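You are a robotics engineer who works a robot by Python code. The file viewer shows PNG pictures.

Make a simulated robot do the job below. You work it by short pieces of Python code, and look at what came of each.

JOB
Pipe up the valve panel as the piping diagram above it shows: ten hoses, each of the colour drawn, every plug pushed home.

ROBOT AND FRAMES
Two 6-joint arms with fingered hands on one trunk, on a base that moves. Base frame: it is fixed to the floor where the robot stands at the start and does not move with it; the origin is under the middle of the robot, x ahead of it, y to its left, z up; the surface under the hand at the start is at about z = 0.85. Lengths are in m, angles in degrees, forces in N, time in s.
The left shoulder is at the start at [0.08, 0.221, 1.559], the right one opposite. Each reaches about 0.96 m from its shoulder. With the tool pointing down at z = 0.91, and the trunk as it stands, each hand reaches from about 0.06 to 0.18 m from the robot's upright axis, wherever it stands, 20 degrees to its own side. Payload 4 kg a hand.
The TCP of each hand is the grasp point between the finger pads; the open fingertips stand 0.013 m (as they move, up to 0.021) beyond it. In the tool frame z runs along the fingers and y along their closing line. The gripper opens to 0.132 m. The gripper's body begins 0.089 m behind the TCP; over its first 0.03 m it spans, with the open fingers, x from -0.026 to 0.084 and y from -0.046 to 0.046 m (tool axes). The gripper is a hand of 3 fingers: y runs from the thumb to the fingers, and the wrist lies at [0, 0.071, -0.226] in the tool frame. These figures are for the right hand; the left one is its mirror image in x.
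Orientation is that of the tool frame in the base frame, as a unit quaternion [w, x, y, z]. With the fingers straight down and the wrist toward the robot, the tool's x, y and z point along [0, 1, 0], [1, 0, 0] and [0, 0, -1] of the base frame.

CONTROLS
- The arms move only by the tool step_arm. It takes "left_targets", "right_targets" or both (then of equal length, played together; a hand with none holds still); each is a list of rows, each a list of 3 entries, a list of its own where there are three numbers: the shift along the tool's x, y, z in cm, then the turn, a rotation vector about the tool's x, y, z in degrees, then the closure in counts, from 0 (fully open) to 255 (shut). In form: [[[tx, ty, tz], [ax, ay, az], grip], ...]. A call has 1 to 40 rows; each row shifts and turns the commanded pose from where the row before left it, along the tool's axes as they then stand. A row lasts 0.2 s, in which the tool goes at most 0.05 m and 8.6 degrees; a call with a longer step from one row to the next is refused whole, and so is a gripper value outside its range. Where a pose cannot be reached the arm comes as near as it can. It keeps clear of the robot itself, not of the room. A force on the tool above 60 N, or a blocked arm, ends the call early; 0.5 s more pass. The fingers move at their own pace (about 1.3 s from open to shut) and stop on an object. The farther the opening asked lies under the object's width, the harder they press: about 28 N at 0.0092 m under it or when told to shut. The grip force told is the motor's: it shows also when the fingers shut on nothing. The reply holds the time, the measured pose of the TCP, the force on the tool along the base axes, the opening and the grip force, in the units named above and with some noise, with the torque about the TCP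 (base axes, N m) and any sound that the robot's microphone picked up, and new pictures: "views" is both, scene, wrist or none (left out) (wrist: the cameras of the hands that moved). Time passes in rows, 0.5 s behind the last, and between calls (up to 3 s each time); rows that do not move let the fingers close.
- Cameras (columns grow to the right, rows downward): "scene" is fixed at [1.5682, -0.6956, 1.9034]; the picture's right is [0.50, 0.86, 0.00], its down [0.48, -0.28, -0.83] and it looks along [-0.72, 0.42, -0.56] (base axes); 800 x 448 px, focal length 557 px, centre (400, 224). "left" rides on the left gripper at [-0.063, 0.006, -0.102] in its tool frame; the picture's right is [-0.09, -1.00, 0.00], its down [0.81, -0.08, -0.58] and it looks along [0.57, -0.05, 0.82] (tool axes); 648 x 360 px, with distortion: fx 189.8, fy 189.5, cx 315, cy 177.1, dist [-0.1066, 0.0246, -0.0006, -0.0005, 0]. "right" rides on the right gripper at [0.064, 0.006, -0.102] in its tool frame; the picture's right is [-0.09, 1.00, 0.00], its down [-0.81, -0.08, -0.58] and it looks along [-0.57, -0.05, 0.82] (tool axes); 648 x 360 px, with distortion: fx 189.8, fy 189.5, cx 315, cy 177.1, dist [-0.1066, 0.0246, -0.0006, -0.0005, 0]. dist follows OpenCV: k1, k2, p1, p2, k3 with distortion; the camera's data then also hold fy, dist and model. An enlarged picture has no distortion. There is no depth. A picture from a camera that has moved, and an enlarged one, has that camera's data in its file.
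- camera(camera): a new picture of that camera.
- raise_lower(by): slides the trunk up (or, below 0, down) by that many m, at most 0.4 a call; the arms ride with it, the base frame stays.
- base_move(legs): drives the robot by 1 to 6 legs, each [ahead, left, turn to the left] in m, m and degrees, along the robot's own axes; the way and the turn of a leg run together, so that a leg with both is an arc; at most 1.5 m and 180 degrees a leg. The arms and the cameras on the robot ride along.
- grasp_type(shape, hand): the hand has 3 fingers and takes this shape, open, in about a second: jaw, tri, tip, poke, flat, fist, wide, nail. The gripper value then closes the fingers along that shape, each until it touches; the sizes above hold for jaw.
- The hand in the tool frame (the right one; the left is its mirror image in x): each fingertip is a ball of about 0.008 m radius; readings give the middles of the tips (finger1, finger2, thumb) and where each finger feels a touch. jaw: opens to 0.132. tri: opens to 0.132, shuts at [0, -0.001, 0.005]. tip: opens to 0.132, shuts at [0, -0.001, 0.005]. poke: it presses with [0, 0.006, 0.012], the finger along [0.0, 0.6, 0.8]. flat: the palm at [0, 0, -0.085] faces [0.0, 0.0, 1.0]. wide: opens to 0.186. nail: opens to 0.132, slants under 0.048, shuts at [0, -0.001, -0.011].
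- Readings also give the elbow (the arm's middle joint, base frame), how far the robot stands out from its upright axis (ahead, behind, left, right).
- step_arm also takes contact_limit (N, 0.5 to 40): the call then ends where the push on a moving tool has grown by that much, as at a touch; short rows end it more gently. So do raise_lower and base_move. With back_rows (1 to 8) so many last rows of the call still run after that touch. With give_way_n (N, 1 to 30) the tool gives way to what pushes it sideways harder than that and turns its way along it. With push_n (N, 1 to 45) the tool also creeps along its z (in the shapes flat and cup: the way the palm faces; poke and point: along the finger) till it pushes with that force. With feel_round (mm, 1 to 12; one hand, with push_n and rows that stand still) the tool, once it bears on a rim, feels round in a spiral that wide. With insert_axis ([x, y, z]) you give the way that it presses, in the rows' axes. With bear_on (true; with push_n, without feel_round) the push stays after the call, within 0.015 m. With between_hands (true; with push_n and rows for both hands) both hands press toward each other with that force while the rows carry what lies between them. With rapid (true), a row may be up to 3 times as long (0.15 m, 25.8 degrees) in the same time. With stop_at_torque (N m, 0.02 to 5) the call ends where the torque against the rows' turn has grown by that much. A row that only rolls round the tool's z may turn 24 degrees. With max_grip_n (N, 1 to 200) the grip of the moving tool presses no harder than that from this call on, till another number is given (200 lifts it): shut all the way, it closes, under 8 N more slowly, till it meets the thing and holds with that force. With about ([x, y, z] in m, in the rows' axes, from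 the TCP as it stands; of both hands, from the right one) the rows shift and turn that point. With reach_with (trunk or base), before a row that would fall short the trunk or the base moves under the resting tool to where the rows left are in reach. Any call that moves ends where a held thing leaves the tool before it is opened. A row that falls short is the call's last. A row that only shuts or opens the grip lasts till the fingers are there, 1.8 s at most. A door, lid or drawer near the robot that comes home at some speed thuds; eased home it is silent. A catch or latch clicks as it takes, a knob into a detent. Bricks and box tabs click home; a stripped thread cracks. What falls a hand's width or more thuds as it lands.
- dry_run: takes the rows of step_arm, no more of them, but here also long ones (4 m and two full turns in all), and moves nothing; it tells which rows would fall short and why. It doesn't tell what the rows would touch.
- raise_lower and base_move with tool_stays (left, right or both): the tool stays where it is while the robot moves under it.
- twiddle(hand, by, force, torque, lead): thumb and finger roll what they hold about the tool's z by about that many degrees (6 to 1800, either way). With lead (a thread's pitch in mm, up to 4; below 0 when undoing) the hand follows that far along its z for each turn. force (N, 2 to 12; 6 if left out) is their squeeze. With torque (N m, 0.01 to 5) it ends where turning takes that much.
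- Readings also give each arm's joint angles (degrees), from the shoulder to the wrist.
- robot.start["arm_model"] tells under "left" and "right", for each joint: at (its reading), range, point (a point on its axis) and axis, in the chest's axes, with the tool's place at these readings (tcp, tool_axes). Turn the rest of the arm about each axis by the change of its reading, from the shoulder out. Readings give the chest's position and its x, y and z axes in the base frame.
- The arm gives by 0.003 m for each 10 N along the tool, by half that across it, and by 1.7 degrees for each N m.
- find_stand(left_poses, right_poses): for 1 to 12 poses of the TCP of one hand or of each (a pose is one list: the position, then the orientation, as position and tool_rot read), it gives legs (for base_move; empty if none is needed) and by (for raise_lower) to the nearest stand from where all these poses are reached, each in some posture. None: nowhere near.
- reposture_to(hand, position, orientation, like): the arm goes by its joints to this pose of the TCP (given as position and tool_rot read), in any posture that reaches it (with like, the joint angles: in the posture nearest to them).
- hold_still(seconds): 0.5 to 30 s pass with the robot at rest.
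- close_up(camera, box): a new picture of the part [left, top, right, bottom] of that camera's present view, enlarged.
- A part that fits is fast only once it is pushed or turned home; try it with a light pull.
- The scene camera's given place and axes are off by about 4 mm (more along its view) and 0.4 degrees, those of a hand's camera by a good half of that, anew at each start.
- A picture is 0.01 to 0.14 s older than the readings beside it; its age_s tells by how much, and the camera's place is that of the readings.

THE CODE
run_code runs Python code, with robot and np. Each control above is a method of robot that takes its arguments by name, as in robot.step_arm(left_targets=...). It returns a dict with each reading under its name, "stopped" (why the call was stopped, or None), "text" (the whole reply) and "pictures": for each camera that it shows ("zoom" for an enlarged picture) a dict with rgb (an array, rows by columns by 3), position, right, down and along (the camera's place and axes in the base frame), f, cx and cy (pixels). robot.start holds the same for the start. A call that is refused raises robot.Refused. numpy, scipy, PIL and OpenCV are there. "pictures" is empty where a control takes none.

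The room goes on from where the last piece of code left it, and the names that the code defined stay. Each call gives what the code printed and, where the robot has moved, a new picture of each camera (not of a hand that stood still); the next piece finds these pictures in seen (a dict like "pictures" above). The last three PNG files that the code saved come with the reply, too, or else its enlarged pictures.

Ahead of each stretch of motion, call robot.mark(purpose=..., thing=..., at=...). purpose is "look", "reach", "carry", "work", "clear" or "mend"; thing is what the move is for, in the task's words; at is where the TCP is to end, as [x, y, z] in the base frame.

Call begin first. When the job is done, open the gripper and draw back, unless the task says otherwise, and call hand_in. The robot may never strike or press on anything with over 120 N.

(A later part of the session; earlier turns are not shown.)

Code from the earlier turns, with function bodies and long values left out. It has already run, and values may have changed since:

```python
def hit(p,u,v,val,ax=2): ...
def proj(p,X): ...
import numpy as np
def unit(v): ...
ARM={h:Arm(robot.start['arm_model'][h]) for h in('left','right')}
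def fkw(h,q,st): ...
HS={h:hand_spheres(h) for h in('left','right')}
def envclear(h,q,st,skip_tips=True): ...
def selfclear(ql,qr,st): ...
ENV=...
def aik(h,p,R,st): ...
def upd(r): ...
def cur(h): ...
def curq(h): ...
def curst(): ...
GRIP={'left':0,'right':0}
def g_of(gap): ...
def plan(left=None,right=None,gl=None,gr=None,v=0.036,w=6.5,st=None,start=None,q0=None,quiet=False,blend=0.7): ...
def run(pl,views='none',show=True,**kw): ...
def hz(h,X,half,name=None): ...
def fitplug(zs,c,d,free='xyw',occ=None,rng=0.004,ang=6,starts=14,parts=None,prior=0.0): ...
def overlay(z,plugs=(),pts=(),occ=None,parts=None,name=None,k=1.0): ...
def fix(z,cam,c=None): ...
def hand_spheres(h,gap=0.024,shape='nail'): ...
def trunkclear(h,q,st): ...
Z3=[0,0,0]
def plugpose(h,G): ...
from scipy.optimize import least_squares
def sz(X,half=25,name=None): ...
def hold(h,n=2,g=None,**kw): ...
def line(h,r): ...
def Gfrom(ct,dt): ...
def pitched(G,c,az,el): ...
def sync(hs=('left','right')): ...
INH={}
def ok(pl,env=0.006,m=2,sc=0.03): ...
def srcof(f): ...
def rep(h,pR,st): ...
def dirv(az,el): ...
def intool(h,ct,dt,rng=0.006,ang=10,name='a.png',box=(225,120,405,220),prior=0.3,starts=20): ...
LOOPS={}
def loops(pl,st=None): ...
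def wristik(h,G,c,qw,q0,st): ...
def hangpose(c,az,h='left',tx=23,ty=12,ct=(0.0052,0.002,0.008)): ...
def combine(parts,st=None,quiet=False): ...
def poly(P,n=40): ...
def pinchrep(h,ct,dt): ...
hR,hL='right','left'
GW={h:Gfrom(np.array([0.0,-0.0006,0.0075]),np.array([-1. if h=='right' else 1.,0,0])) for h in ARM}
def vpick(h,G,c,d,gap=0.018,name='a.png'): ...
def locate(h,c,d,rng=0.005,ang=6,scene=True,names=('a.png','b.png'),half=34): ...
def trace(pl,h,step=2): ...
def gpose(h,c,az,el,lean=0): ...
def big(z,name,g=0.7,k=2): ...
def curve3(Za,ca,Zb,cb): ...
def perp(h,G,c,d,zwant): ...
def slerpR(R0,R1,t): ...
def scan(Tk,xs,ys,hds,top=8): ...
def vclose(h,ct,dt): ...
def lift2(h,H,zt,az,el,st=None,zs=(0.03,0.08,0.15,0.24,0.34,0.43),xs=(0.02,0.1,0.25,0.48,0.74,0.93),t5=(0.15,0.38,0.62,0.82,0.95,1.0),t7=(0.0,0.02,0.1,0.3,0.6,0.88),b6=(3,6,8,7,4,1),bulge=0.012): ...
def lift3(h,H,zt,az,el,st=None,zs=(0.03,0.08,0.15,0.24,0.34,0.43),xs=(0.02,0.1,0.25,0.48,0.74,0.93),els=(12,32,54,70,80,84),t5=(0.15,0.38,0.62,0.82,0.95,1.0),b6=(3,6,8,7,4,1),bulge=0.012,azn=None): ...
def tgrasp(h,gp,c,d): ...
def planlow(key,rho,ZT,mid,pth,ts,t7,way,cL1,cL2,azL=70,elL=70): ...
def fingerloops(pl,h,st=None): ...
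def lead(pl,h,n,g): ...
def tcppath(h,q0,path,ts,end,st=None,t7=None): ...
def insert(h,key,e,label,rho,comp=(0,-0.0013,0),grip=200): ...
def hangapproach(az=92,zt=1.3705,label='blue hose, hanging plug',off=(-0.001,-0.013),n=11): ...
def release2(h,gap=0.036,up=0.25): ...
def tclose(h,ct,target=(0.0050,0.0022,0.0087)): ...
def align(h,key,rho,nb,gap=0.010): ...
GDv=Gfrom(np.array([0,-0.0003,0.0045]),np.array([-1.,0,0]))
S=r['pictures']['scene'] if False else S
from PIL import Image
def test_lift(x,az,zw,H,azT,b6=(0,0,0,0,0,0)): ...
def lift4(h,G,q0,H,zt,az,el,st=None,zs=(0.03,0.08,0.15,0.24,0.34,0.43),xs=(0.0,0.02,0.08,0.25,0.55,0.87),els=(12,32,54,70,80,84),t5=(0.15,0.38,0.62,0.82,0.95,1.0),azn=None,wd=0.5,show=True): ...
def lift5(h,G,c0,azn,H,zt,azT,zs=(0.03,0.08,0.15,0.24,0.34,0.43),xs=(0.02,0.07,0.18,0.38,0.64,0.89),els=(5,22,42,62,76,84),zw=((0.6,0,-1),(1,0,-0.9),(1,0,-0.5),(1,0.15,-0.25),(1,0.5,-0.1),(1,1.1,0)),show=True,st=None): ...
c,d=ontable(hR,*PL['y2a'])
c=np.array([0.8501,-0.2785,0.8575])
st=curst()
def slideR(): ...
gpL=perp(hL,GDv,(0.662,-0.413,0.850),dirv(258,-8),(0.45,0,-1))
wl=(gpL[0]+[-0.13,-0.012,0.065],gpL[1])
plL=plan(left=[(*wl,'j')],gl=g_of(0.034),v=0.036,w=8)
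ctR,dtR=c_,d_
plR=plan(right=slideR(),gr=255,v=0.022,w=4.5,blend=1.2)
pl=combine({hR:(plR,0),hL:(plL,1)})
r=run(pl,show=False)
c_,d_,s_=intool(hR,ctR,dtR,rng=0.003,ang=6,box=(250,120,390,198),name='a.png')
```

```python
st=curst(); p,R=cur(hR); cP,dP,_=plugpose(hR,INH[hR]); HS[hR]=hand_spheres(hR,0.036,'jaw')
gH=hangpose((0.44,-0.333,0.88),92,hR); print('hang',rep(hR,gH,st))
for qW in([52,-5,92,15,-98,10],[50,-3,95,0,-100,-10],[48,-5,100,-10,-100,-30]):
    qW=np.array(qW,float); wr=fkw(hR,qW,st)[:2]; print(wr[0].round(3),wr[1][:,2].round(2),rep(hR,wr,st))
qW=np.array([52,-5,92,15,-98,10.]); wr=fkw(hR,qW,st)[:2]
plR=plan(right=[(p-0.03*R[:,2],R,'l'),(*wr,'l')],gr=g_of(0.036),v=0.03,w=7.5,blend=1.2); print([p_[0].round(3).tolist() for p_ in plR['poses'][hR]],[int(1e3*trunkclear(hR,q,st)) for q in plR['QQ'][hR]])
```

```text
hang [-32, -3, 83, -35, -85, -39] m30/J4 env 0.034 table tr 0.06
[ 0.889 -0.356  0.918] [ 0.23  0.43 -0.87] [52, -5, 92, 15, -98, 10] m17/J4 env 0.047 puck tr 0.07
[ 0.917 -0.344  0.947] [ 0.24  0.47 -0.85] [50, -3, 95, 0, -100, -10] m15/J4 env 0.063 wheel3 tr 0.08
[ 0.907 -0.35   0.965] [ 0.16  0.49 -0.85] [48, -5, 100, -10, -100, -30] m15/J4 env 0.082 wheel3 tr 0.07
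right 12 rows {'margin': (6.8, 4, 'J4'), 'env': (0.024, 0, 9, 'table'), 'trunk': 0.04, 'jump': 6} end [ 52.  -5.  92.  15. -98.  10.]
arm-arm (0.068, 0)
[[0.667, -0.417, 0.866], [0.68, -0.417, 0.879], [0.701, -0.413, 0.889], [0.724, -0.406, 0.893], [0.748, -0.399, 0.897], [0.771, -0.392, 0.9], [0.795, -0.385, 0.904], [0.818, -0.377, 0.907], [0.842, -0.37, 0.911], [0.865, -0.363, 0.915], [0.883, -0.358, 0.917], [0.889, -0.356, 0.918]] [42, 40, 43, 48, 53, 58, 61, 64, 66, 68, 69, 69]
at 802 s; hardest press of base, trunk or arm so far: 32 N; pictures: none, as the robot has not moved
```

```python
for qW in([42,-8,92,15,-97,10],[44,-7,92,10,-98,0]):
    qW=np.array(qW,float); wr=fkw(hR,qW,st)[:2]; print(wr[0].round(3),wr[1][:,2].round(2),rep(hR,wr,st))
qW=np.array([44,-7,92,10,-98,0.]); wr=fkw(hR,qW,st)[:2]
plR=plan(right=[(p-0.028*R[:,2],R,'l'),(*wr,'l')],gr=g_of(0.036),v=0.03,w=7.5,blend=1.2); lead(plR,hR,2,g_of(0.036))
gpL=perp(hL,GDv,cP+[0,0,-0.004],dirv(255,-10),(0.45,0,-1)); preL=(gpL[0]-0.034*gpL[1][:,2],gpL[1]); print(rep(hL,gpL,st),rep(hL,preL,st))
plL=plan(left=[(*preL,'l')],gl=g_of(0.034),v=0.022,w=6)
pl=combine({hR:(plR,0),hL:(plL,7)}); ok(pl); assert plR['rep'][hR]['trunk']>0.015
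robot.mark(purpose='reach',thing='yellow hose plug at the front edge',at=gpL[0].tolist())
r=run(pl,show=False); line(hR,r); line(hL,r); sync()
A1,A2=locate(hL,cP+[0,0,-0.004],dirv(255,-10),rng=0.01,ang=12,half=34)
```

```text
[ 0.813 -0.348  0.899] [ 0.14  0.44 -0.89] [42, -8, 92, 15, -97, 10] m18/J4 env 0.038 table tr 0.05
[ 0.833 -0.348  0.904] [ 0.13  0.46 -0.88] [44, -7, 92, 10, -98, 0] m17/J4 env 0.042 table tr 0.06
right 14 rows {'margin': (6.1, 6, 'J4'), 'env': (0.024, 0, 9, 'table'), 'trunk': 0.041, 'jump': 6} end [ 44.  -7.  92.  10. -98.   0.]
arm-arm (0.068, 0)
[-62, 28, 37, -21, -68, -44] m34/J2 env 0.010 table tr 0.10 [-61, 21, 54, -20, -77, -48] m37/J4 env 0.032 table tr 0.09
left 8 rows {'margin': (26.6, 0, 'J4'), 'env': (0.032, 7, 15, 'table'), 'trunk': 0.057, 'jump': 6} end [-61.  21.  54. -20. -77. -48.]
arm-arm (-0.018, 6)
16 rows, arm-arm (0.066, 0)
right t 807.1 F [0.2, -0.1, 0.5] M [0.01, -0.01, 0.0] gap 0.0344 grip 0.1 tips [[0.0117, 0.0263, 0.0063], [-0.0119, 0.0248, 0.0058], [0.0002, -0.0269, 0.0033]] touch None  []
left t 807.1 F [0.0, -0.6, -0.3] M [0.01, 0.02, 0.0] gap 0.0355 grip 0.0 tips [[-0.0124, 0.0254, 0.0045], [0.012, 0.025, 0.0052], [0.0002, -0.0258, 0.0044]] touch None  []
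hand  [ 0.6524 -0.4084  0.8454] [-0.555 -0.801 -0.222] 0.74
joint [ 0.6515 -0.4095  0.847 ] [-0.562 -0.802 -0.202] 0.68
at 807 s; hardest press of base, trunk or arm so far: 32 N; pictures: scene, right, left, b.png, a.png
```

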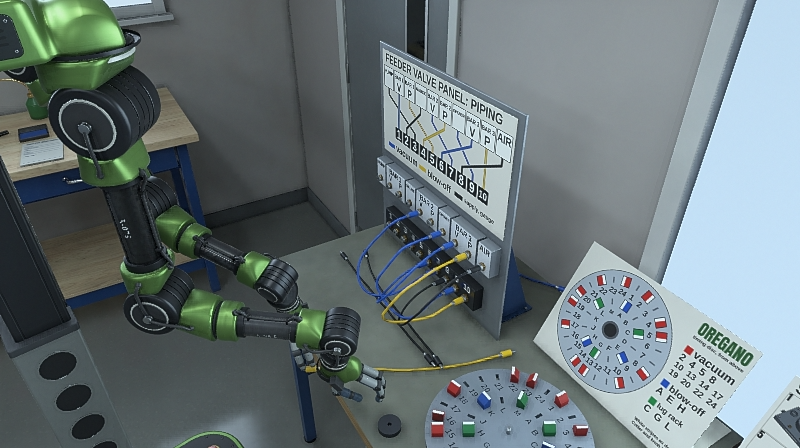

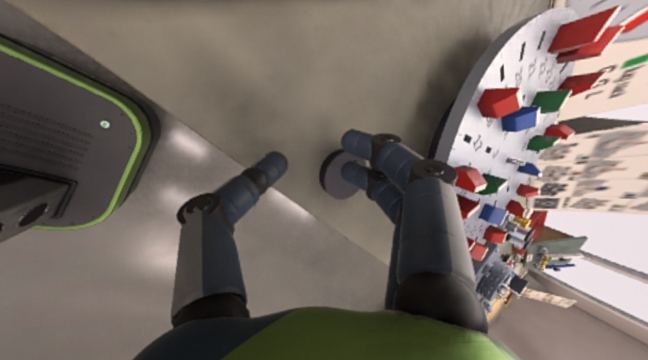

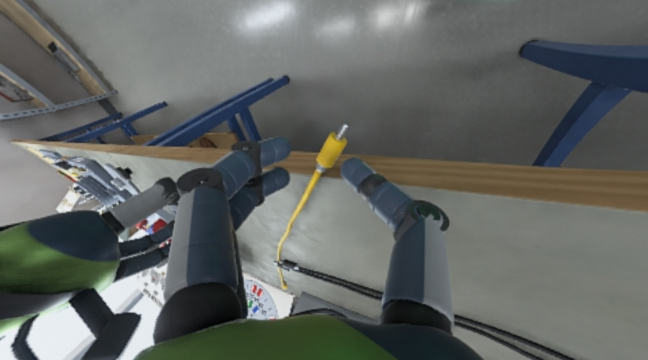

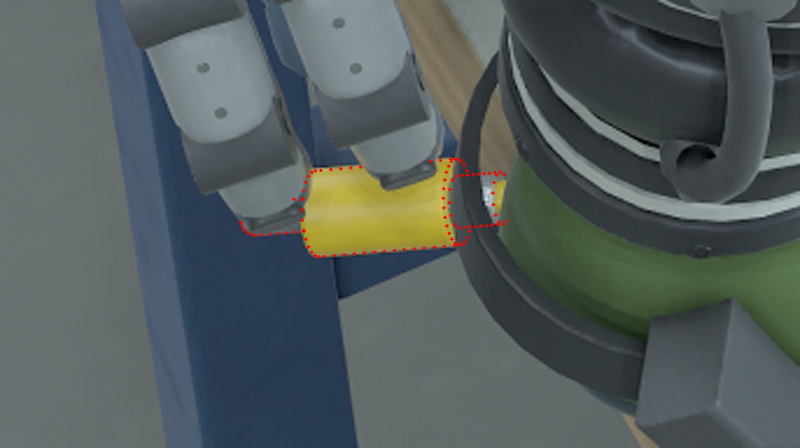

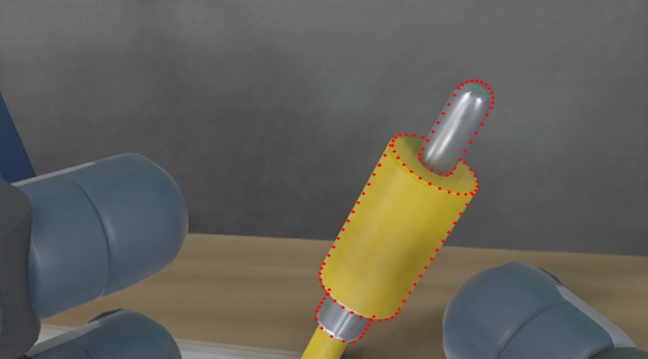

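```python
cP=0.5*(A1[0]+A2[0]); dP=A2[1]; st=curst(); HS[hL]=hand_spheres(hL,0.025,'jaw'); print(ENV['table'])
for az in(236,244,252):
    for zw in((0.3,0,-1),(0.38,0,-1),(0.45,0,-1)):
        print(az,zw,rep(hL,perp(hL,GDv,cP,dirv(az,-12),zw),st))
p,R=cur(hL); print(R.T@(cP-p),R.T@dP)
```

```text
[0.18, 1.6, -0.385, 0.31, 0.8, 0.85]
236 (0.3, 0, -1) [-64, 30, 32, -32, -64, -53] m30/J2 env 0.001 table tr 0.10
236 (0.38, 0, -1) [-62, 28, 35, -29, -63, -57] m33/J2 env -0.001 table tr 0.10
236 (0.45, 0, -1) [-61, 27, 37, -26, -61, -60] m34/J2 env -0.003 table tr 0.11
244 (0.3, 0, -1) [-64, 31, 31, -30, -66, -47] m28/J2 env 0.003 table tr 0.11
244 (0.38, 0, -1) [-62, 28, 35, -27, -65, -50] m33/J2 env 0.001 table tr 0.10
244 (0.45, 0, -1) [-61, 27, 38, -24, -63, -53] m35/J2 env -0.000 table tr 0.11
252 (0.3, 0, -1) [-64, 32, 29, -28, -69, -40] m27/J2 env 0.006 table tr 0.11
252 (0.38, 0, -1) [-63, 28, 35, -25, -67, -43] m33/J2 env 0.005 table tr 0.10
252 (0.45, 0, -1) [-61, 26, 38, -23, -66, -46] m36/J2 env 0.004 table tr 0.10
[ 0.0033 -0.0138  0.0371] [-0.941  -0.3242 -0.0972]
at 807 s; hardest press of base, trunk or arm so far: 32 N; pictures: none, as the robot has not moved
```

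```python
gpL=perp(hL,GDv,cP+0.0012*dP,dirv(250,-12),(0.32,0,-1)); R=gpL[1]; gq=(gpL[0]+0.002*R[:,1],R); HS[hL]=hand_spheres(hL,0.026,'jaw'); print(rep(hL,gq,st))
pl=plan(left=[(gq[0]-0.018*R[:,2],R,'l'),(*gq,'l')],gl=g_of(0.026),v=0.009,w=3); print(pl['n'])
r=run(pl,contact_limit=2.5,show=False); line(hL,r); sync(); p,R=cur(hL)
ct,dt,s_=intool(hL,R.T@(cP-p),R.T@dP,rng=0.003,ang=6,box=(250,110,390,188),name='a.png')
```

```text
[-64, 30, 32, -28, -68, -42] m29/J2 env 0.007 table tr 0.10
left 7 rows {'margin': (29.8, 6, 'J2'), 'env': (0.007, 6, 15, 'table'), 'trunk': 0.089, 'jump': 5} end [-64.  30.  32. -28. -68. -42.]
arm-arm (0.074, 3)
7
left t 809.3 F [0.0, -0.1, -0.4] M [0.0, -0.01, 0.0] gap 0.0259 grip 0.0 tips [[-0.0124, 0.0212, 0.006], [0.0121, 0.0214, 0.0061], [-0.0001, -0.0218, 0.0041]] touch None  []
left in tool [ 1.2 -1.8  3.4] dir [-0.968 -0.222 -0.118] score 0.68
at 809 s; hardest press of base, trunk or arm so far: 32 N; pictures: scene, left, a.png
```

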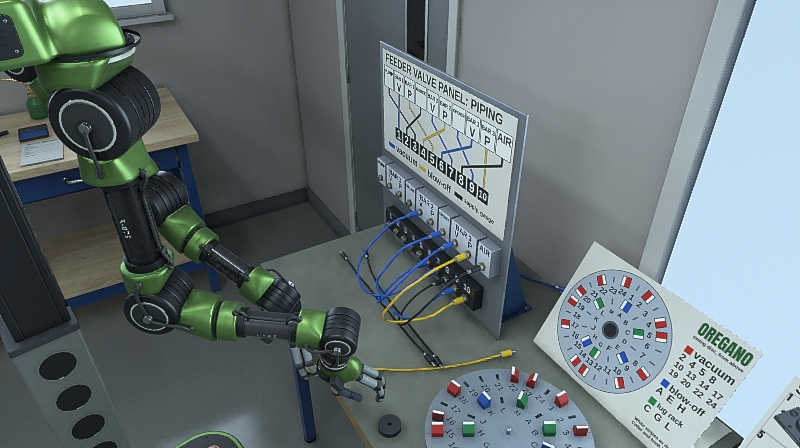

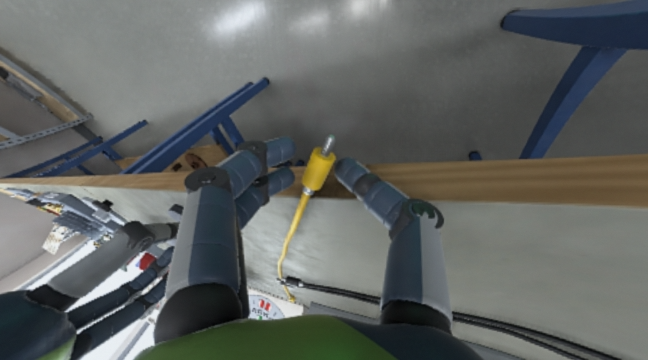

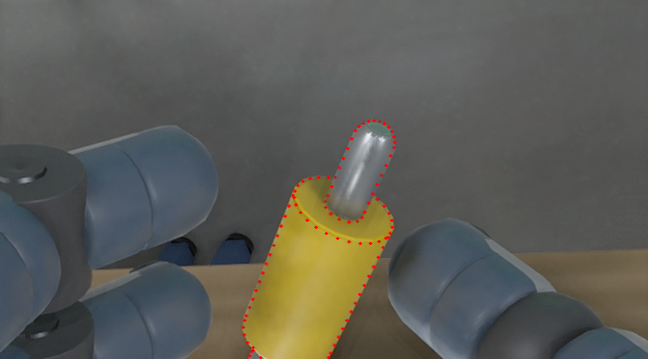

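```python
GRIP[hL]=255; r=upd(robot.step_arm(left_targets=[[[0.1,-0.1,-0.19],[0,-6,6],g_of(0.017)],[Z3,Z3,255],[Z3,Z3,255]],max_grip_n=10)); line(hL,r); sync()
ct,dt,s_=intool(hL,(0.0003,-0.0002,0.0055),(-1,0,0),rng=0.002,ang=5,box=(250,120,390,198),name='a.png'); pinchrep(hL,ct,dt)
INH[hL]=Gfrom(ct-np.array([0.0008,0,0.0014]),dt); HS[hL]=hand_spheres(hL,0.011,'jaw'); st=curst(); c0,d0,_=plugpose(hL,INH[hL]); print(c0,d0)
H=(0.43,-0.32)
W=lift5(hL,INH[hL],c0,246,H,1.345,62,els=(5,24,44,62,76,84),zw=((0.5,0,-1),(0.75,-0.1,-1),(1,-0.1,-0.8),(1,0.1,-0.35),(1,0.5,-0.1),(1,1.1,0)),xs=(0.03,0.09,0.2,0.4,0.65,0.9))
plL=plan(left=W,gl=255,v=0.034,w=7.5,blend=1.2); trace(plL,hL,3); print([int(1e3*selfclear(q,curq(hR),st)) for q in plL['QQ'][hL]])
```

```text
left t 810.8 F [-0.38, -0.25, 0.04] M [0.0, 0.03, 0.01] gap 0.011 grip 9.6 tips [[-0.0129, 0.0121, 0.0054], [0.0125, 0.0142, 0.0054], [-0.0002, -0.013, 0.003]] touch [[-0.0115, 0.0067, 0.0037], [0.012, 0.0082, 0.0045], [0.0, -0.0075, 0.0054]]  []
left in tool [ 2.  -0.2  8. ] dir [-0.995 -0.078  0.057] score 0.71
f1 axial 13.7 radial [-1.2 13.3 -3.3] 13.8
f2 axial -11.7 radial [-1.2 13.5 -1.9] 13.6
th axial 2.9 radial [  0.7 -12.6  -5.1] 13.6
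[ 0.6519 -0.4102  0.8471] [-0.5023 -0.8366 -0.2185]
[ 0.645 -0.407  0.877] none
[ 0.632 -0.402  0.927] none
[ 0.608 -0.392  0.997] none
[ 0.563 -0.374  1.087] [-24, 33, 25, 66, -114, -64] m0/J4 env 0.165 table tr 0.23
[ 0.508 -0.352  1.187] [-17, 2, 84, 97, -101, -16] m13/J4 env 0.232 table tr 0.08
[ 0.452 -0.329  1.277] [-13, -10, 113, 97, -79, 7] m34/J2 env 0.337 table tr 0.04
left 29 rows {'margin': (-999, 16, 'reach'), 'env': (0.01, 0, 15, 'table'), 'trunk': 0.039, 'jump': 93} end [-17. -11. 134.  73. -67.  43.]
arm-arm (0.078, 0)
0 [ 0.651 -0.41   0.85 ] d [-0.49 -0.85 -0.19] hose side [0.45 0.89 0.12] [-62, 34, 27, -26, -67, -52]
3 [ 0.644 -0.407  0.881] d [-0.41 -0.91  0.1 ] hose side [ 0.36  0.91 -0.18] [-21, 18, 53, 80, -115, -43]
6 [ 0.632 -0.402  0.924] d [-0.37 -0.85  0.38] hose side [ 0.33  0.82 -0.47] [-16, 2, 84, 96, -102, -16]
9 [ 0.617 -0.396  0.969] d [-0.31 -0.75  0.59] hose side [ 0.29  0.69 -0.66] [-14, -10, 110, 97, -82, 5]
12 [ 0.598 -0.389  1.016] d [-0.26 -0.62  0.74] hose side [ 0.27  0.54 -0.8 ] [-16, -12, 133, 76, -68, 39]
Traceback (most recent call last):
  File "code433", line 6, in <module>
    plL=plan(left=W,gl=255,v=0.034,w=7.5,blend=1.2); trace(plL,hL,3); print([int(1e3*selfclear(q,curq(hR),st)) for q in plL['QQ'][hL]])
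                                                     ~~~~~^^^^^^^^^^
  File "code240", line 13, in trace
    p_,R_=pl['poses'][h][i]; F=R_@INH[h][0].T; c=p_-F@INH[h][1]; print(i,c.round(3),'d',F[:,0].round(2),'hose side',(-sg*R_[:,0]).round(2),np.round(pl['QQ'][h][i]).astype(int).tolist())
                                                                                                                                                    ~~~~~~~~~~~^^^
IndexError: list index out of range
at 811 s; hardest press of base, trunk or arm so far: 32 N; pictures: scene, left, a.png
```

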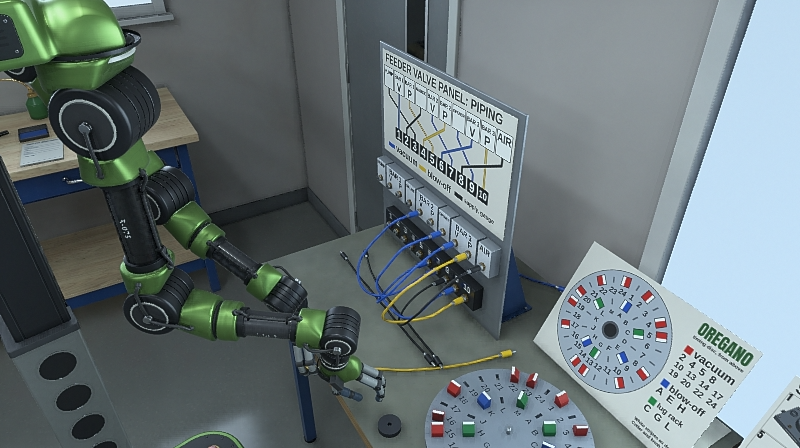

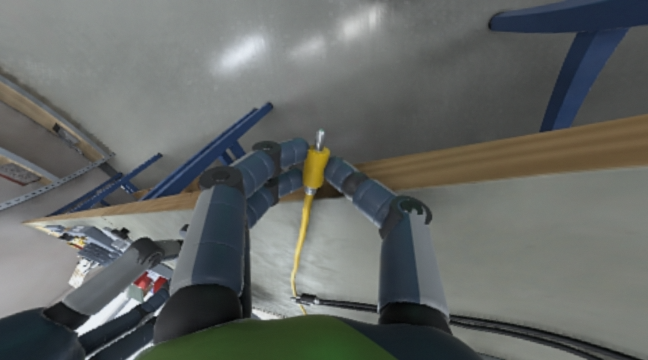

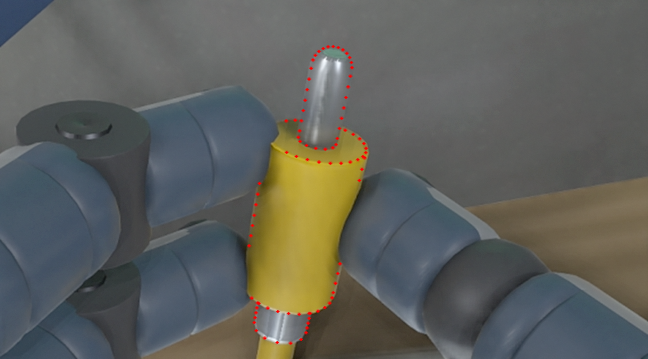

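```python
A1,A2=locate(hL,c0,d0,rng=0.003,ang=4,half=34); p,R=cur(hL); print('in tool',(R.T@(A1[0]-p)*1e3).round(1),(R.T@(A2[0]-p)*1e3).round(1))
```

```text
hand  [ 0.6528 -0.4093  0.8456] [-0.503 -0.836 -0.217] 0.71
joint [ 0.6518 -0.4105  0.8472] [-0.514 -0.836 -0.195] 0.62
in tool [ 2.1 -0.2  8.2] [ 0.9 -0.1  6.4]
at 811 s; hardest press of base, trunk or arm so far: 32 N; pictures: b.png, a.png
```

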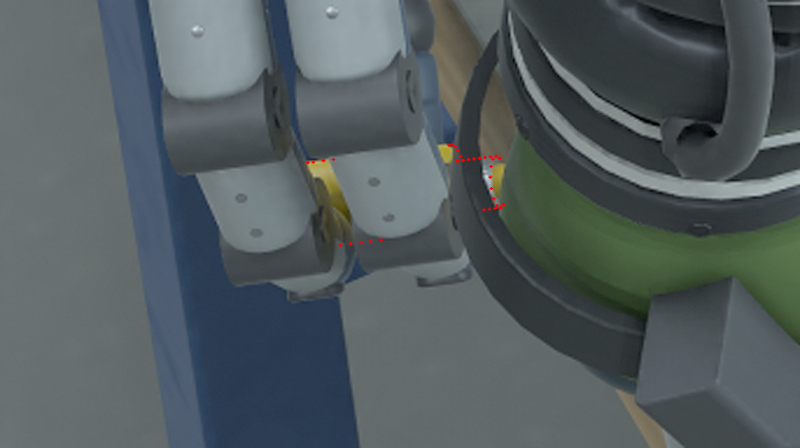

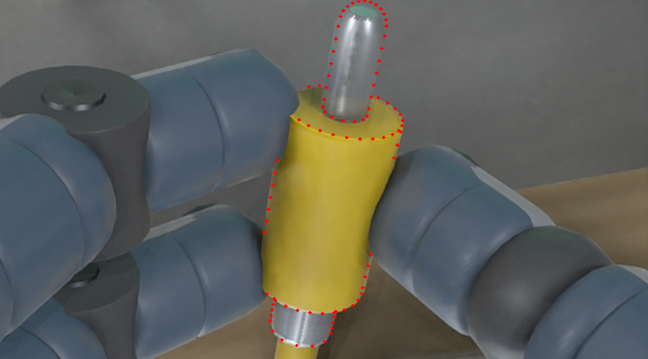

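```python
INH[hL]=Gfrom(np.array([0.0004,-0.0001,0.0055]),dt); c0,d0,_=plugpose(hL,INH[hL])
def optlift(h,G,cs,dns,top,wd=0.35,j3=28,st=None,ws=(0.12,0.2,0.1),q0=None):
    """whole path at once: plug on the points cs, its direction near dns, the joints smooth"""
    st=st or curst(); q0=curq(h) if q0 is None else q0; q1=aik(h,*top[:2],st)[0]; n=len(cs)
    p_,R_=fkw(h,q0,st)[:2]; c0=p_-(R_@G[0].T)@G[1]; p_,R_=top[:2]; c1=p_-(R_@G[0].T)@G[1]
    P_=np.vstack([c0,cs,c1]); ds=np.linalg.norm(np.diff(P_,axis=0),axis=1)+0.03; t=np.cumsum(ds)[:-1]/ds.sum()
    Q0=[];q=q0
    for c,t_ in zip(cs,t): q,_=wristik(h,G,np.array(c),(q0+(q1-q0)*t_)[3:],q,st); Q0.append(q)
    def f(v):
        V=v.reshape(n,6); o=[]
        for q,c,dn in zip(V,cs,dns):
            p_,R_=fkw(h,q,st)[:2]; F=R_@G[0].T; m=ARM[h].margin(q)
            o+=[(p_-F@G[1]-c)*1e3,(F[:,0]-dn)*57*wd,np.minimum(m-9,0)*3,[min(q[2]-j3,0)*3]]
        D=np.diff(np.vstack([q0,V,q1]),axis=0)/np.sqrt(ds/ds.mean())[:,None]; o.append((D*np.r_[0.2,0.2,0.1,ws]*2).ravel())
        return np.concatenate(o)
    V=least_squares(f,np.array(Q0).ravel()).x.reshape(n,6); W=[]
    for q,c,dn in zip(V,cs,dns):
        pR=fkw(h,q,st)[:2]; d_=(pR[1]@G[0].T)[:,0]; print(np.round(c,3),d_.round(2),'off',int(np.degrees(np.arccos(d_@dn))),q.round()); W.append((*pR,'l'))
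    return W+[(*top[:2],'l')]
cs=[np.r_[c0[:2]+(np.array(H)-c0[:2])*x_,c0[2]+z_] for z_,x_ in zip((0.03,0.08,0.15,0.24,0.34,0.43),(0.03,0.09,0.2,0.4,0.65,0.9))]
W=optlift(hL,INH[hL],cs,[dirv(246,e_) for e_ in(10,30,50,66,78,85)],pitched(INH[hL],(*H,1.345),62,82))
plL=plan(left=W,gl=255,v=0.034,w=7.5,blend=1.2); print([int(1e3*selfclear(q,curq(hR),st)) for q in plL['QQ'][hL]])
```

```text
[ 0.645 -0.408  0.878] [-0.33 -0.94 -0.  ] off 11 [-54.  33.  33.  -7. -75. -62.]
[ 0.631 -0.403  0.928] [-0.13 -0.95  0.29] off 20 [-42.  31.  37.  20. -84. -69.]
[ 0.607 -0.393  0.998] [ 0.06 -0.74  0.67] off 21 [-30.  21.  45.  55. -92. -62.]
[ 0.563 -0.375  1.088] [ 0.02 -0.42  0.91] off 11 [-24.   5.  67.  85. -93. -40.]
[ 0.507 -0.352  1.188] [ 0.01 -0.19  0.98] off 5 [-19.  -7.  95.  94. -86. -12.]
[ 0.452 -0.329  1.278] [ 0.07 -0.02  1.  ] off 7 [-15. -12. 120.  87. -75.  17.]
left 29 rows {'margin': (12.9, 28, 'J2'), 'env': (0.01, 0, 15, 'table'), 'trunk': 0.039, 'jump': 11} end [-17. -11. 134.  73. -67.  43.]
arm-arm (0.08, 0)
[79, 92, 112, 113, 116, 119, 123, 126, 127, 126, 126, 127, 130, 134, 141, 151, 162, 173, 187, 207, 220, 230, 240, 250, 261, 272, 284, 291, 291]
at 811 s; hardest press of base, trunk or arm so far: 32 N; pictures: none, as the robot has not moved
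```

```python
ok(plL); robot.mark(purpose='carry',thing='yellow hose: lift it by one plug so that the other hangs free',at=plL['end'][hL][0].tolist())
r=run(plL,show=False); line(hL,r); sync()
c_,d_,_=intool(hL,ct,dt,rng=0.003,ang=8,box=(250,120,390,198),name='a.png')
z=sz((0.47,-0.30,0.9),55,'b.png')
```

```text
left t 817.6 F [-0.8, 0.6, -0.8] M [0.0, -0.02, -0.03] gap 0.0106 grip 10.2 tips [[-0.0129, 0.0121, 0.0054], [0.0115, 0.0135, 0.0039], [0.0002, -0.0135, 0.0043]] touch [[-0.0115, 0.0057, 0.004], [0.0121, 0.0062, 0.0042], [-0.0003, -0.0076, 0.0054]]  []
left in tool [ 1.4 -0.8  7.4] dir [-0.998 -0.039  0.048] score 0.81
at 818 s; hardest press of base, trunk or arm so far: 32 N; pictures: scene, left, a.png, b.png
```

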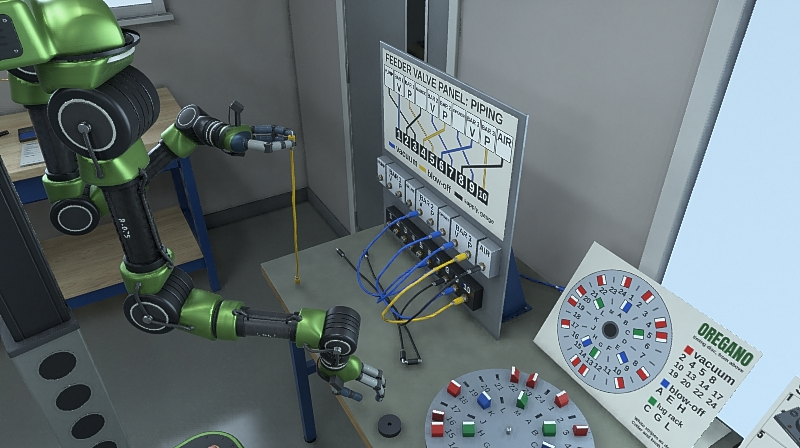

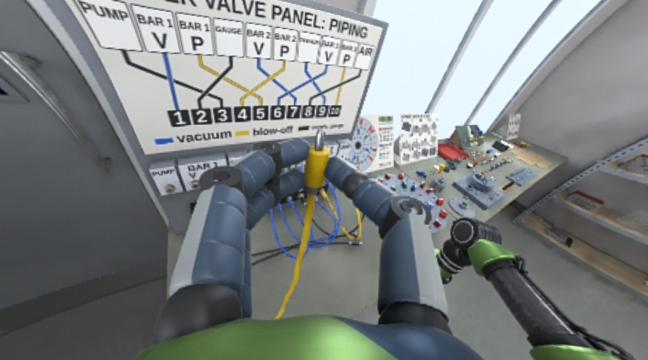

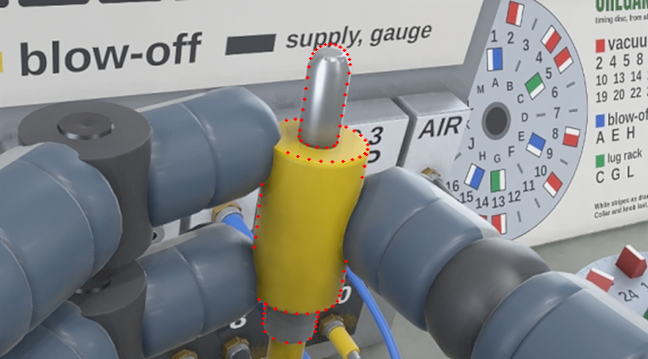

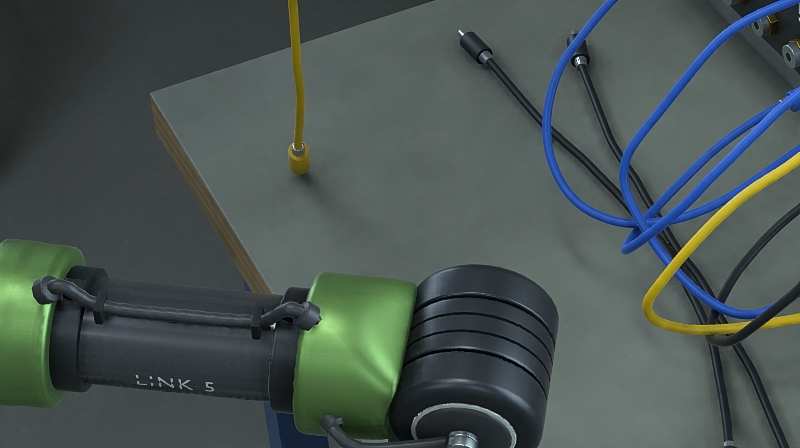

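```python
print(hit(S,297,280,0.862,2)); st=curst()
c,d,_=plugpose(hL,INH[hL]); cB=np.array([c[0]-0.004,c[1]-0.008,0.88]); gp=hangpose(cB,92,hR); pre=(gp[0]+0.044*gp[1][:,0]-0.022*gp[1][:,2],gp[1],'l'); HS[hR]=hand_spheres(hR,0.036,'jaw')
print(c,d,pre[0],gp[1].round(2))
plR=plan(right=[pre],v=0.034,w=7); loops(plR); print([int(1e3*trunkclear(hR,q,st)) for q in plR['QQ'][hR]])
```

```text
[ 0.3242 -0.3196  0.862 ]
[ 0.4321 -0.3188  1.3447] [0.0679 0.1246 0.9899] [ 0.4379 -0.3735  0.8918] [[ 0.03 -0.97 -0.22]
 [-0.92 -0.11  0.37]
 [-0.38  0.19 -0.9 ]]
right 21 rows {'margin': (18.0, 0, 'J4'), 'env': (0.035, 11, 14, 'table'), 'trunk': 0.005, 'jump': 5} end [-38.  -7.  87. -35. -88. -34.]
arm-arm (0.158, 20)
right loops (0.108, 'L9', 7, 20) row 5 [144, 140, 126, 116, 109, 108, 109, 111, 117, 128, 135, 128, 123, 121, 124, 132, 142, 156, 160, 162, 163]
[51, 41, 29, 18, 10, 6, 4, 6, 11, 16, 23, 29, 35, 39, 43, 46, 48, 49, 49, 49, 49]
at 818 s; hardest press of base, trunk or arm so far: 32 N; pictures: none, as the robot has not moved
```

```python
print(proj(S,(0.432,-0.319,0.88)),proj(S,(0.432,-0.319,1.345)))
Pr=robot.camera(camera=hR)['pictures'][hR]; big(Pr,'c.png',0.8); print(proj(Pr,np.array([0.324,-0.32,0.862])),proj(Pr,np.array([0.432,-0.352,0.95])))
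z=sz((0.38,-0.32,0.9),30,'b.png'); z=sz((0.42,-0.32,1.1),95,'a.png')
```

```text
[310.9545 296.3711] [293.0446 143.1143]
[2797.8956 2636.773 ] [697.8766 511.5098]
at 818 s; hardest press of base, trunk or arm so far: 32 N; pictures: c.png, b.png, a.png
```

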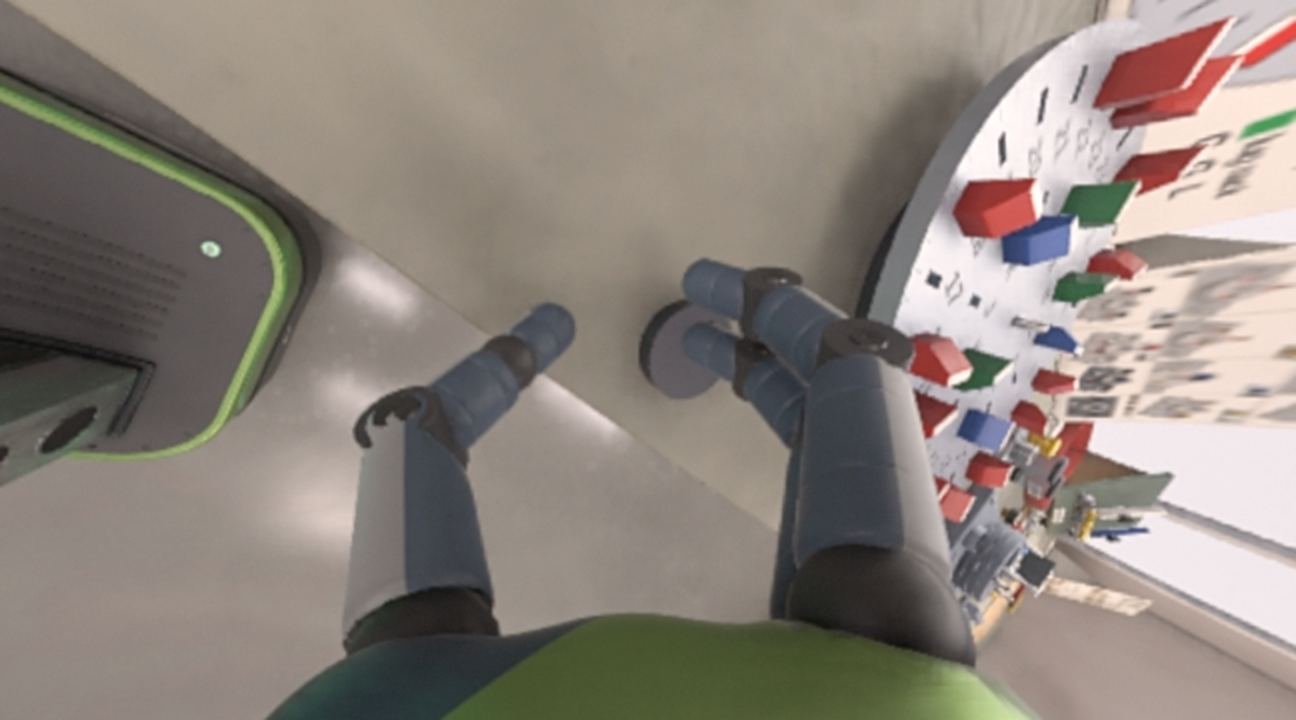

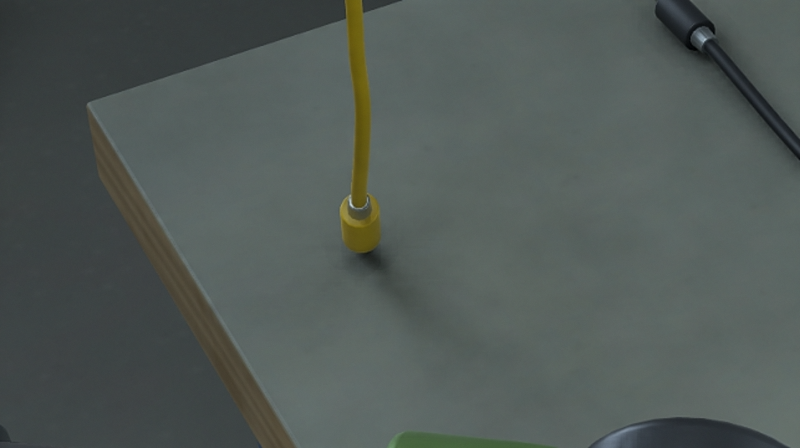

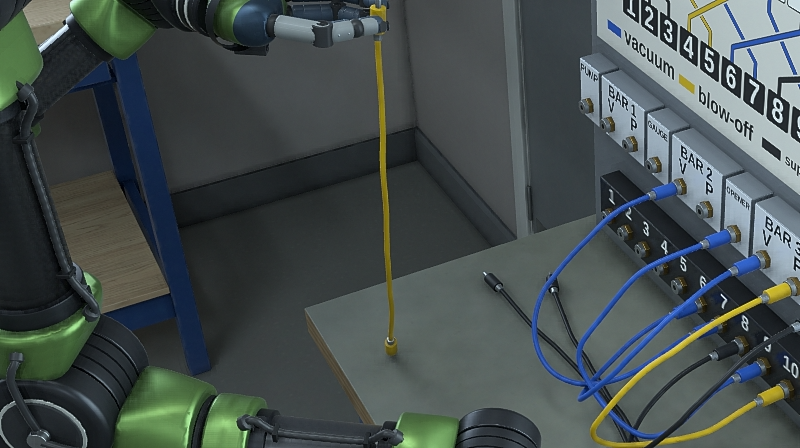

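```python
zs=fix(sz((0.35,-0.33,0.877),14),'scene'); g=hit(S,297,279.5,0.877,2); f_=fitplug([zs],g,unit([-0.15,0,-1]),'xywp',rng=0.006,ang=12,starts=30); print(g,f_); overlay(zs,[f_[:2]],name='b.png')
cT=np.array([f_[0][0]+0.008,f_[0][1]+0.004,1.372])
for az in(40,50,62): print(az,rep(hL,pitched(INH[hL],cT,az,85),st))
for az in(80,92): print(rep(hR,hangpose((cT[0],cT[1]-0.004,0.885),az,hR),st))
```

```text
[ 0.34   -0.3242  0.877 ] (array([ 0.3386, -0.3198,  0.868 ]), array([-0.4611,  0.1141, -0.88  ]), np.float64(0.8052685914217212))
40 [6, 4, 121, 101, -103, 41] m12/J4 env 0.348 panel tr 0.11
50 [5, -2, 127, 94, -93, 41] m19/J2 env 0.354 panel tr 0.08
62 [0, -9, 134, 85, -80, 41] m12/J2 env 0.356 panel tr 0.04
[-41, 13, 64, -31, -94, -20] m21/J4 env 0.039 table tr 0.10
[-40, 10, 68, -34, -88, -31] m27/J4 env 0.039 table tr 0.09
at 818 s; hardest press of base, trunk or arm so far: 32 N; pictures: b.png
```

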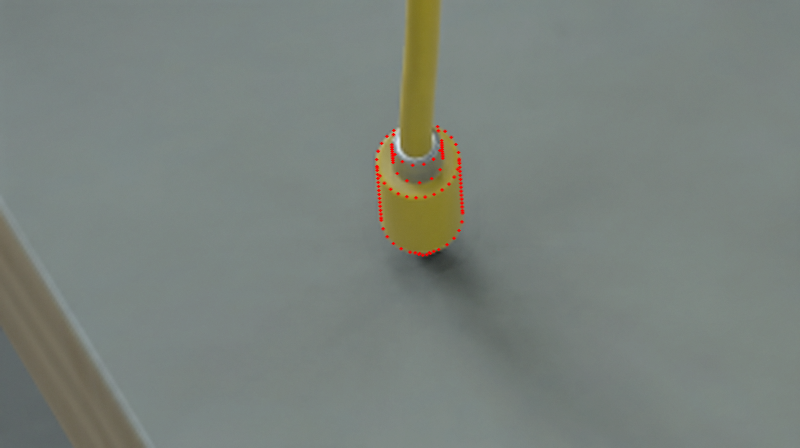

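```python
st=curst(); cB=np.array([0.349,-0.324,0.884]); gp=hangpose(cB,92,hR); pre=(gp[0]+0.046*gp[1][:,0]-0.022*gp[1][:,2],gp[1],'l')
plR=plan(right=[(np.array([0.62,-0.345,0.905]),slerpR(cur(hR)[1],gp[1],0.5),'l'),pre],gr=g_of(0.034),v=0.036,w=7,blend=1.2); loops(plR); print([int(1e3*trunkclear(hR,q,st)) for q in plR['QQ'][hR]])
plL=plan(left=[pitched(INH[hL],(0.39,-0.319,1.353),59,84),pitched(INH[hL],(0.356,-0.318,1.361),55,86),pitched(INH[hL],(0.351,-0.318,1.375),55,86)],gl=255,v=0.009,w=2,blend=1.2)
pl=combine({hL:(plL,0),hR:(plR,0)}); ok(pl); t_=robot.dry_run(right_targets=pl['rows'][hR],left_targets=pl['rows'][hL])['text']; print(t_[:60]); assert t_.startswith('every row')
robot.mark(purpose='reach',thing='yellow hose, hanging plug',at=gp[0].tolist())
r=run(pl,show=False); line(hR,r); sync()
B2=(cB,)
for k in range(2): B1,B2=locate(hR,B2[0],(0,0,-1),rng=0.012,ang=8,half=32)
```

```text
right 21 rows {'margin': (18.0, 0, 'J4'), 'env': (0.04, 20, 14, 'table'), 'trunk': 0.01, 'jump': 6} end [-45.   3.  77. -33. -92. -28.]
arm-arm (0.146, 18)
right loops (0.099, 'L9', 0, 20) row 6 [144, 138, 122, 109, 102, 100, 99, 102, 109, 123, 115, 108, 106, 113, 127, 146, 162, 174, 184, 189, 191]
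[51, 42, 30, 21, 14, 10, 10, 12, 17, 22, 28, 34, 39, 43, 46, 48, 50, 52, 54, 57, 58]
left 13 rows {'margin': (13.3, 0, 'J2'), 'env': (0.357, 12, 7, 'panel'), 'trunk': 0.039, 'jump': 2} end [  2.  -5. 131.  91. -87.  40.]
arm-arm (0.287, 9)
21 rows, arm-arm (0.165, 20)
every row is in reach
left fingertips at the last pose, as n
right t 823.3 F [-0.1, 0.3, 0.0] M [0.0, 0.04, 0.01] gap 0.0331 grip 0.1 tips [[0.012, 0.0258, 0.006], [-0.0119, 0.0248, 0.0058], [0.0004, -0.0258, 0.0042]] touch None  []
hand  [ 0.3513 -0.322   0.886 ] [-0.011  0.028 -1.   ] 0.76
joint [ 0.3512 -0.3212  0.8854] [-0.011  0.013 -1.   ] 0.67
hand  [ 0.3513 -0.322   0.886 ] [-0.012  0.031 -0.999] 0.76
joint [ 0.3512 -0.3212  0.8854] [-0.011  0.012 -1.   ] 0.67
at 823 s; hardest press of base, trunk or arm so far: 32 N; pictures: scene, right, left, b.png, a.png
```

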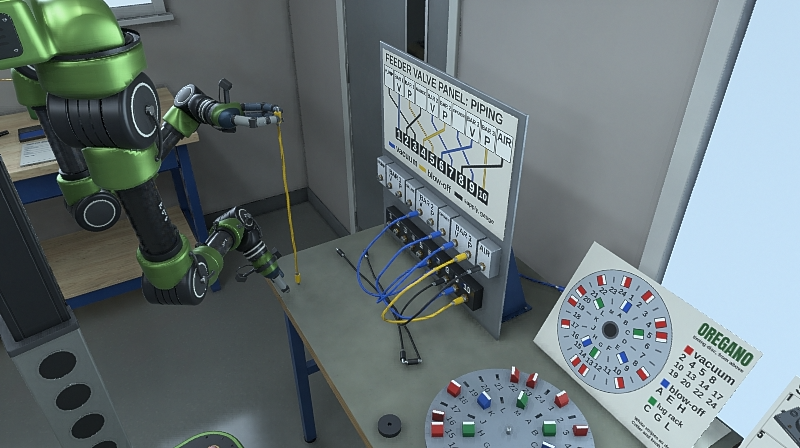

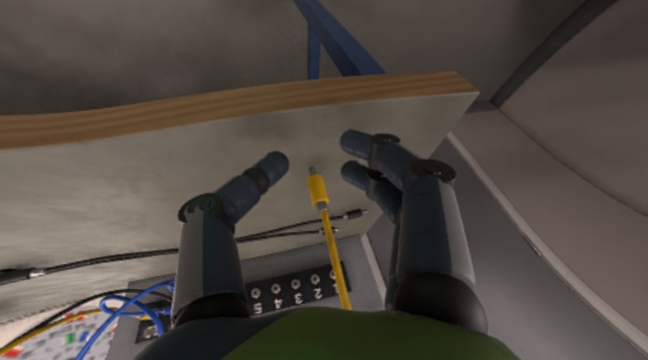

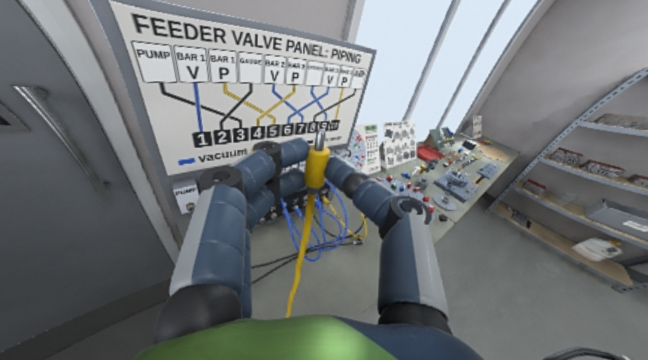

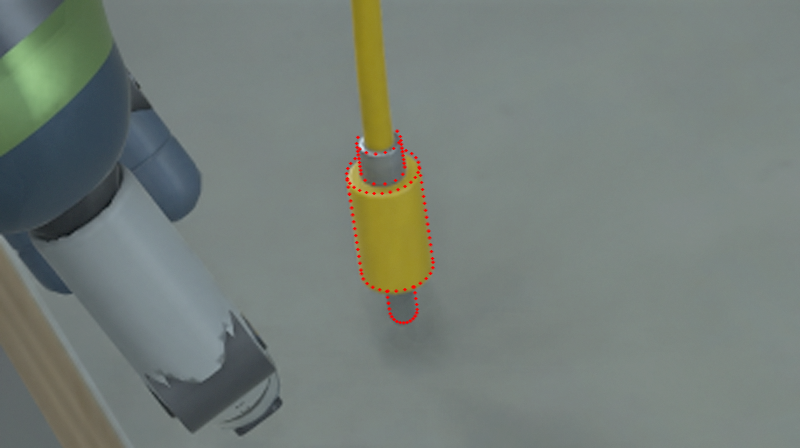

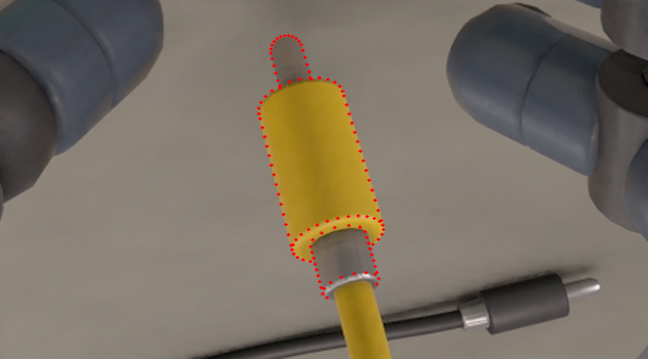

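```python
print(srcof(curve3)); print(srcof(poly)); print(LOOPS.keys())
zs=sz((0.52,-0.12,0.98),50); zl=hz(hL,np.array([0.52,-0.12,0.98]),55); zr=hz(hR,np.array([0.50,-0.12,0.98]),70)
def drawloops(z,cam,name,k=1):
    zf=fix(z,cam); im=Image.fromarray((255*(z['rgb']/255.)**0.75).astype(np.uint8)); from PIL import ImageDraw; D=ImageDraw.Draw(im)
    for key_,P_ in LOOPS.items():
        for X in P_[::2]:
            u,v=proj(zf,X); D.ellipse([u-1.5,v-1.5,u+1.5,v+1.5],fill={'L6':'red','L5':'lime','L8':'white'}.get(key_,'magenta'))
    im.save(name); return zf
zsf=drawloops(zs,'scene','a.png'); zlf=drawloops(zl,hL,'b.png'); zrf=drawloops(zr,hR,'c.png')
```

```text
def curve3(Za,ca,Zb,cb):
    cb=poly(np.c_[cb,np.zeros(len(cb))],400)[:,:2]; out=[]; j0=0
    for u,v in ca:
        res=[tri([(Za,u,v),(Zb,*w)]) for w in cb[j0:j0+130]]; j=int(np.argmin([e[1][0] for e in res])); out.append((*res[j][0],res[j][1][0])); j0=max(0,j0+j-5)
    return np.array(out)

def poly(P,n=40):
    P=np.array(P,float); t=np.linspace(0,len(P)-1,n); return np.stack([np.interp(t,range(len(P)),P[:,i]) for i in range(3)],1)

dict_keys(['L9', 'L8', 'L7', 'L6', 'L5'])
at 823 s; hardest press of base, trunk or arm so far: 32 N; pictures: a.png, b.png, c.png
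```

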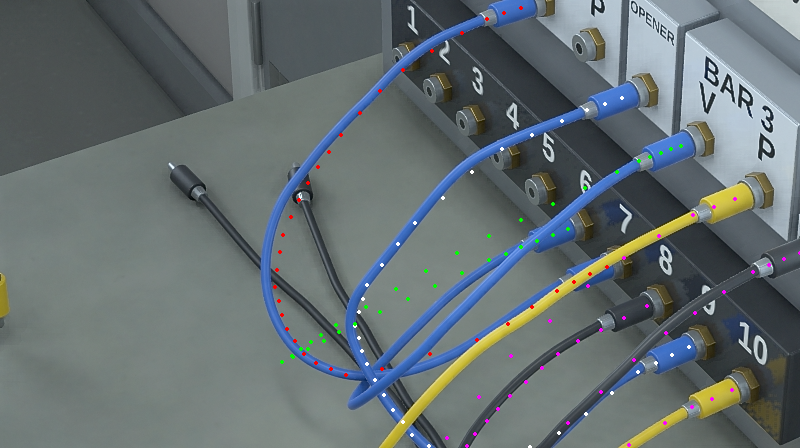

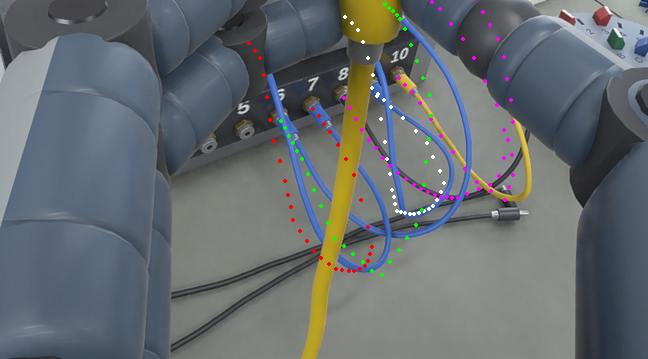

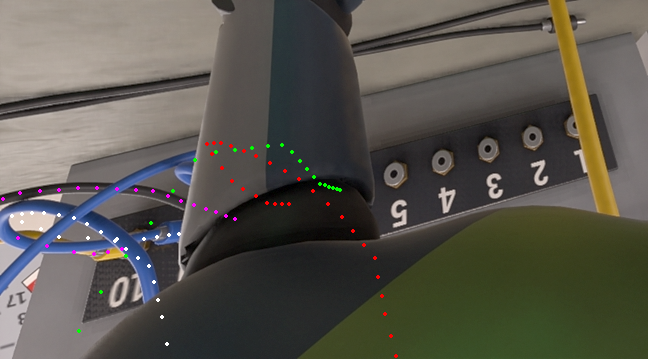

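```python
c1=curve3(zsf,[(490,18),(430,43),(380,85),(330,143),(288,195),(268,260),(275,320),(310,365),(355,377),(420,365),(490,335)],zlf,np.array([(255,30),(270,75),(285,130),(298,180),(312,225),(335,258),(365,271),(385,255),(385,215),(365,170),(335,125)])); print(c1.round(3))
c2=curve3(zsf,[(530,243),(470,275),(420,325),(385,368),(352,404),(420,360),(480,290),(530,238),(590,190)],zlf,np.array([(285,125),(310,165),(340,205),(375,230),(410,237),(450,220),(468,175),(465,120),(445,60),(405,18)])); print(c2.round(3))
cB=B2[0]; gp=hangpose(cB,92,hR,tx=26); ctR,dtR=tgrasp(hR,gp,cB,(0,0,-1))
```

```text
[[ 0.486 -0.035  1.076  0.   ]
 [ 0.479 -0.073  1.067  0.   ]
 [ 0.475 -0.106  1.045  0.   ]
 [ 0.474 -0.14   1.014  0.   ]
 [ 0.475 -0.171  0.987  0.   ]
 [ 0.492 -0.194  0.958  0.   ]
 [ 0.52  -0.205  0.936  0.   ]
 [ 0.543 -0.194  0.913  0.   ]
 [ 0.566 -0.176  0.913  0.   ]
 [ 0.582 -0.14   0.919  0.   ]
 [ 0.588 -0.096  0.926  0.   ]]
[[ 0.534 -0.034  0.935  0.   ]
 [ 0.535 -0.078  0.929  0.   ]
 [ 0.545 -0.119  0.913  0.   ]
 [ 0.562 -0.153  0.906  0.   ]
 [ 0.59  -0.191  0.917  0.   ]
 [ 0.652 -0.18   0.992  0.   ]
 [ 0.659 -0.146  1.033  0.   ]
 [ 0.661 -0.115  1.057  0.   ]
 [ 0.657 -0.074  1.072  0.   ]]
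right 6 rows {'margin': (23.1, 0, 'J4'), 'env': (0.036, 2, 14, 'table'), 'trunk': 0.059, 'jump': 2} end [-41.   8.  70. -36. -87. -29.]
arm-arm (0.171, 0)
right t 824.8 F [0.2, 0.1, 0.3] M [0.01, 0.0, 0.0] gap 0.0283 grip 0.0 tips [[0.0117, 0.0231, 0.0052], [-0.0121, 0.0218, 0.0046], [0.0003, -0.0243, 0.0049]] touch None  []
right in tool [5.4 3.7 6.8] dir [ 0.414 -0.182  0.892] score 0.75
off by 2.6
right t 826.8 F [0.07, -0.07, -0.17] M [0.01, 0.0, -0.01] gap 0.0053 grip 15.8 tips [[0.0115, 0.015, 0.005], [-0.012, 0.0017, 0.0023], [0.0002, -0.0079, 0.002]] touch [[0.0092, 0.0095, 0.0047], None, [0.0014, -0.0028, 0.0028]]  []
right in tool [4.7 4.4 7.1] dir [ 0.228 -0.291  0.929] score 0.71
f1 axial -3.5 radial [7.6 9.6 1.1] 12.3
f2 axial -7.5 radial [-15.   -4.9   2.2] 15.9
th axial -2.2 radial [ -4.  -12.9  -3.1] 13.9
at 827 s; hardest press of base, trunk or arm so far: 32 N; pictures: scene, right, b.png, a.png
```

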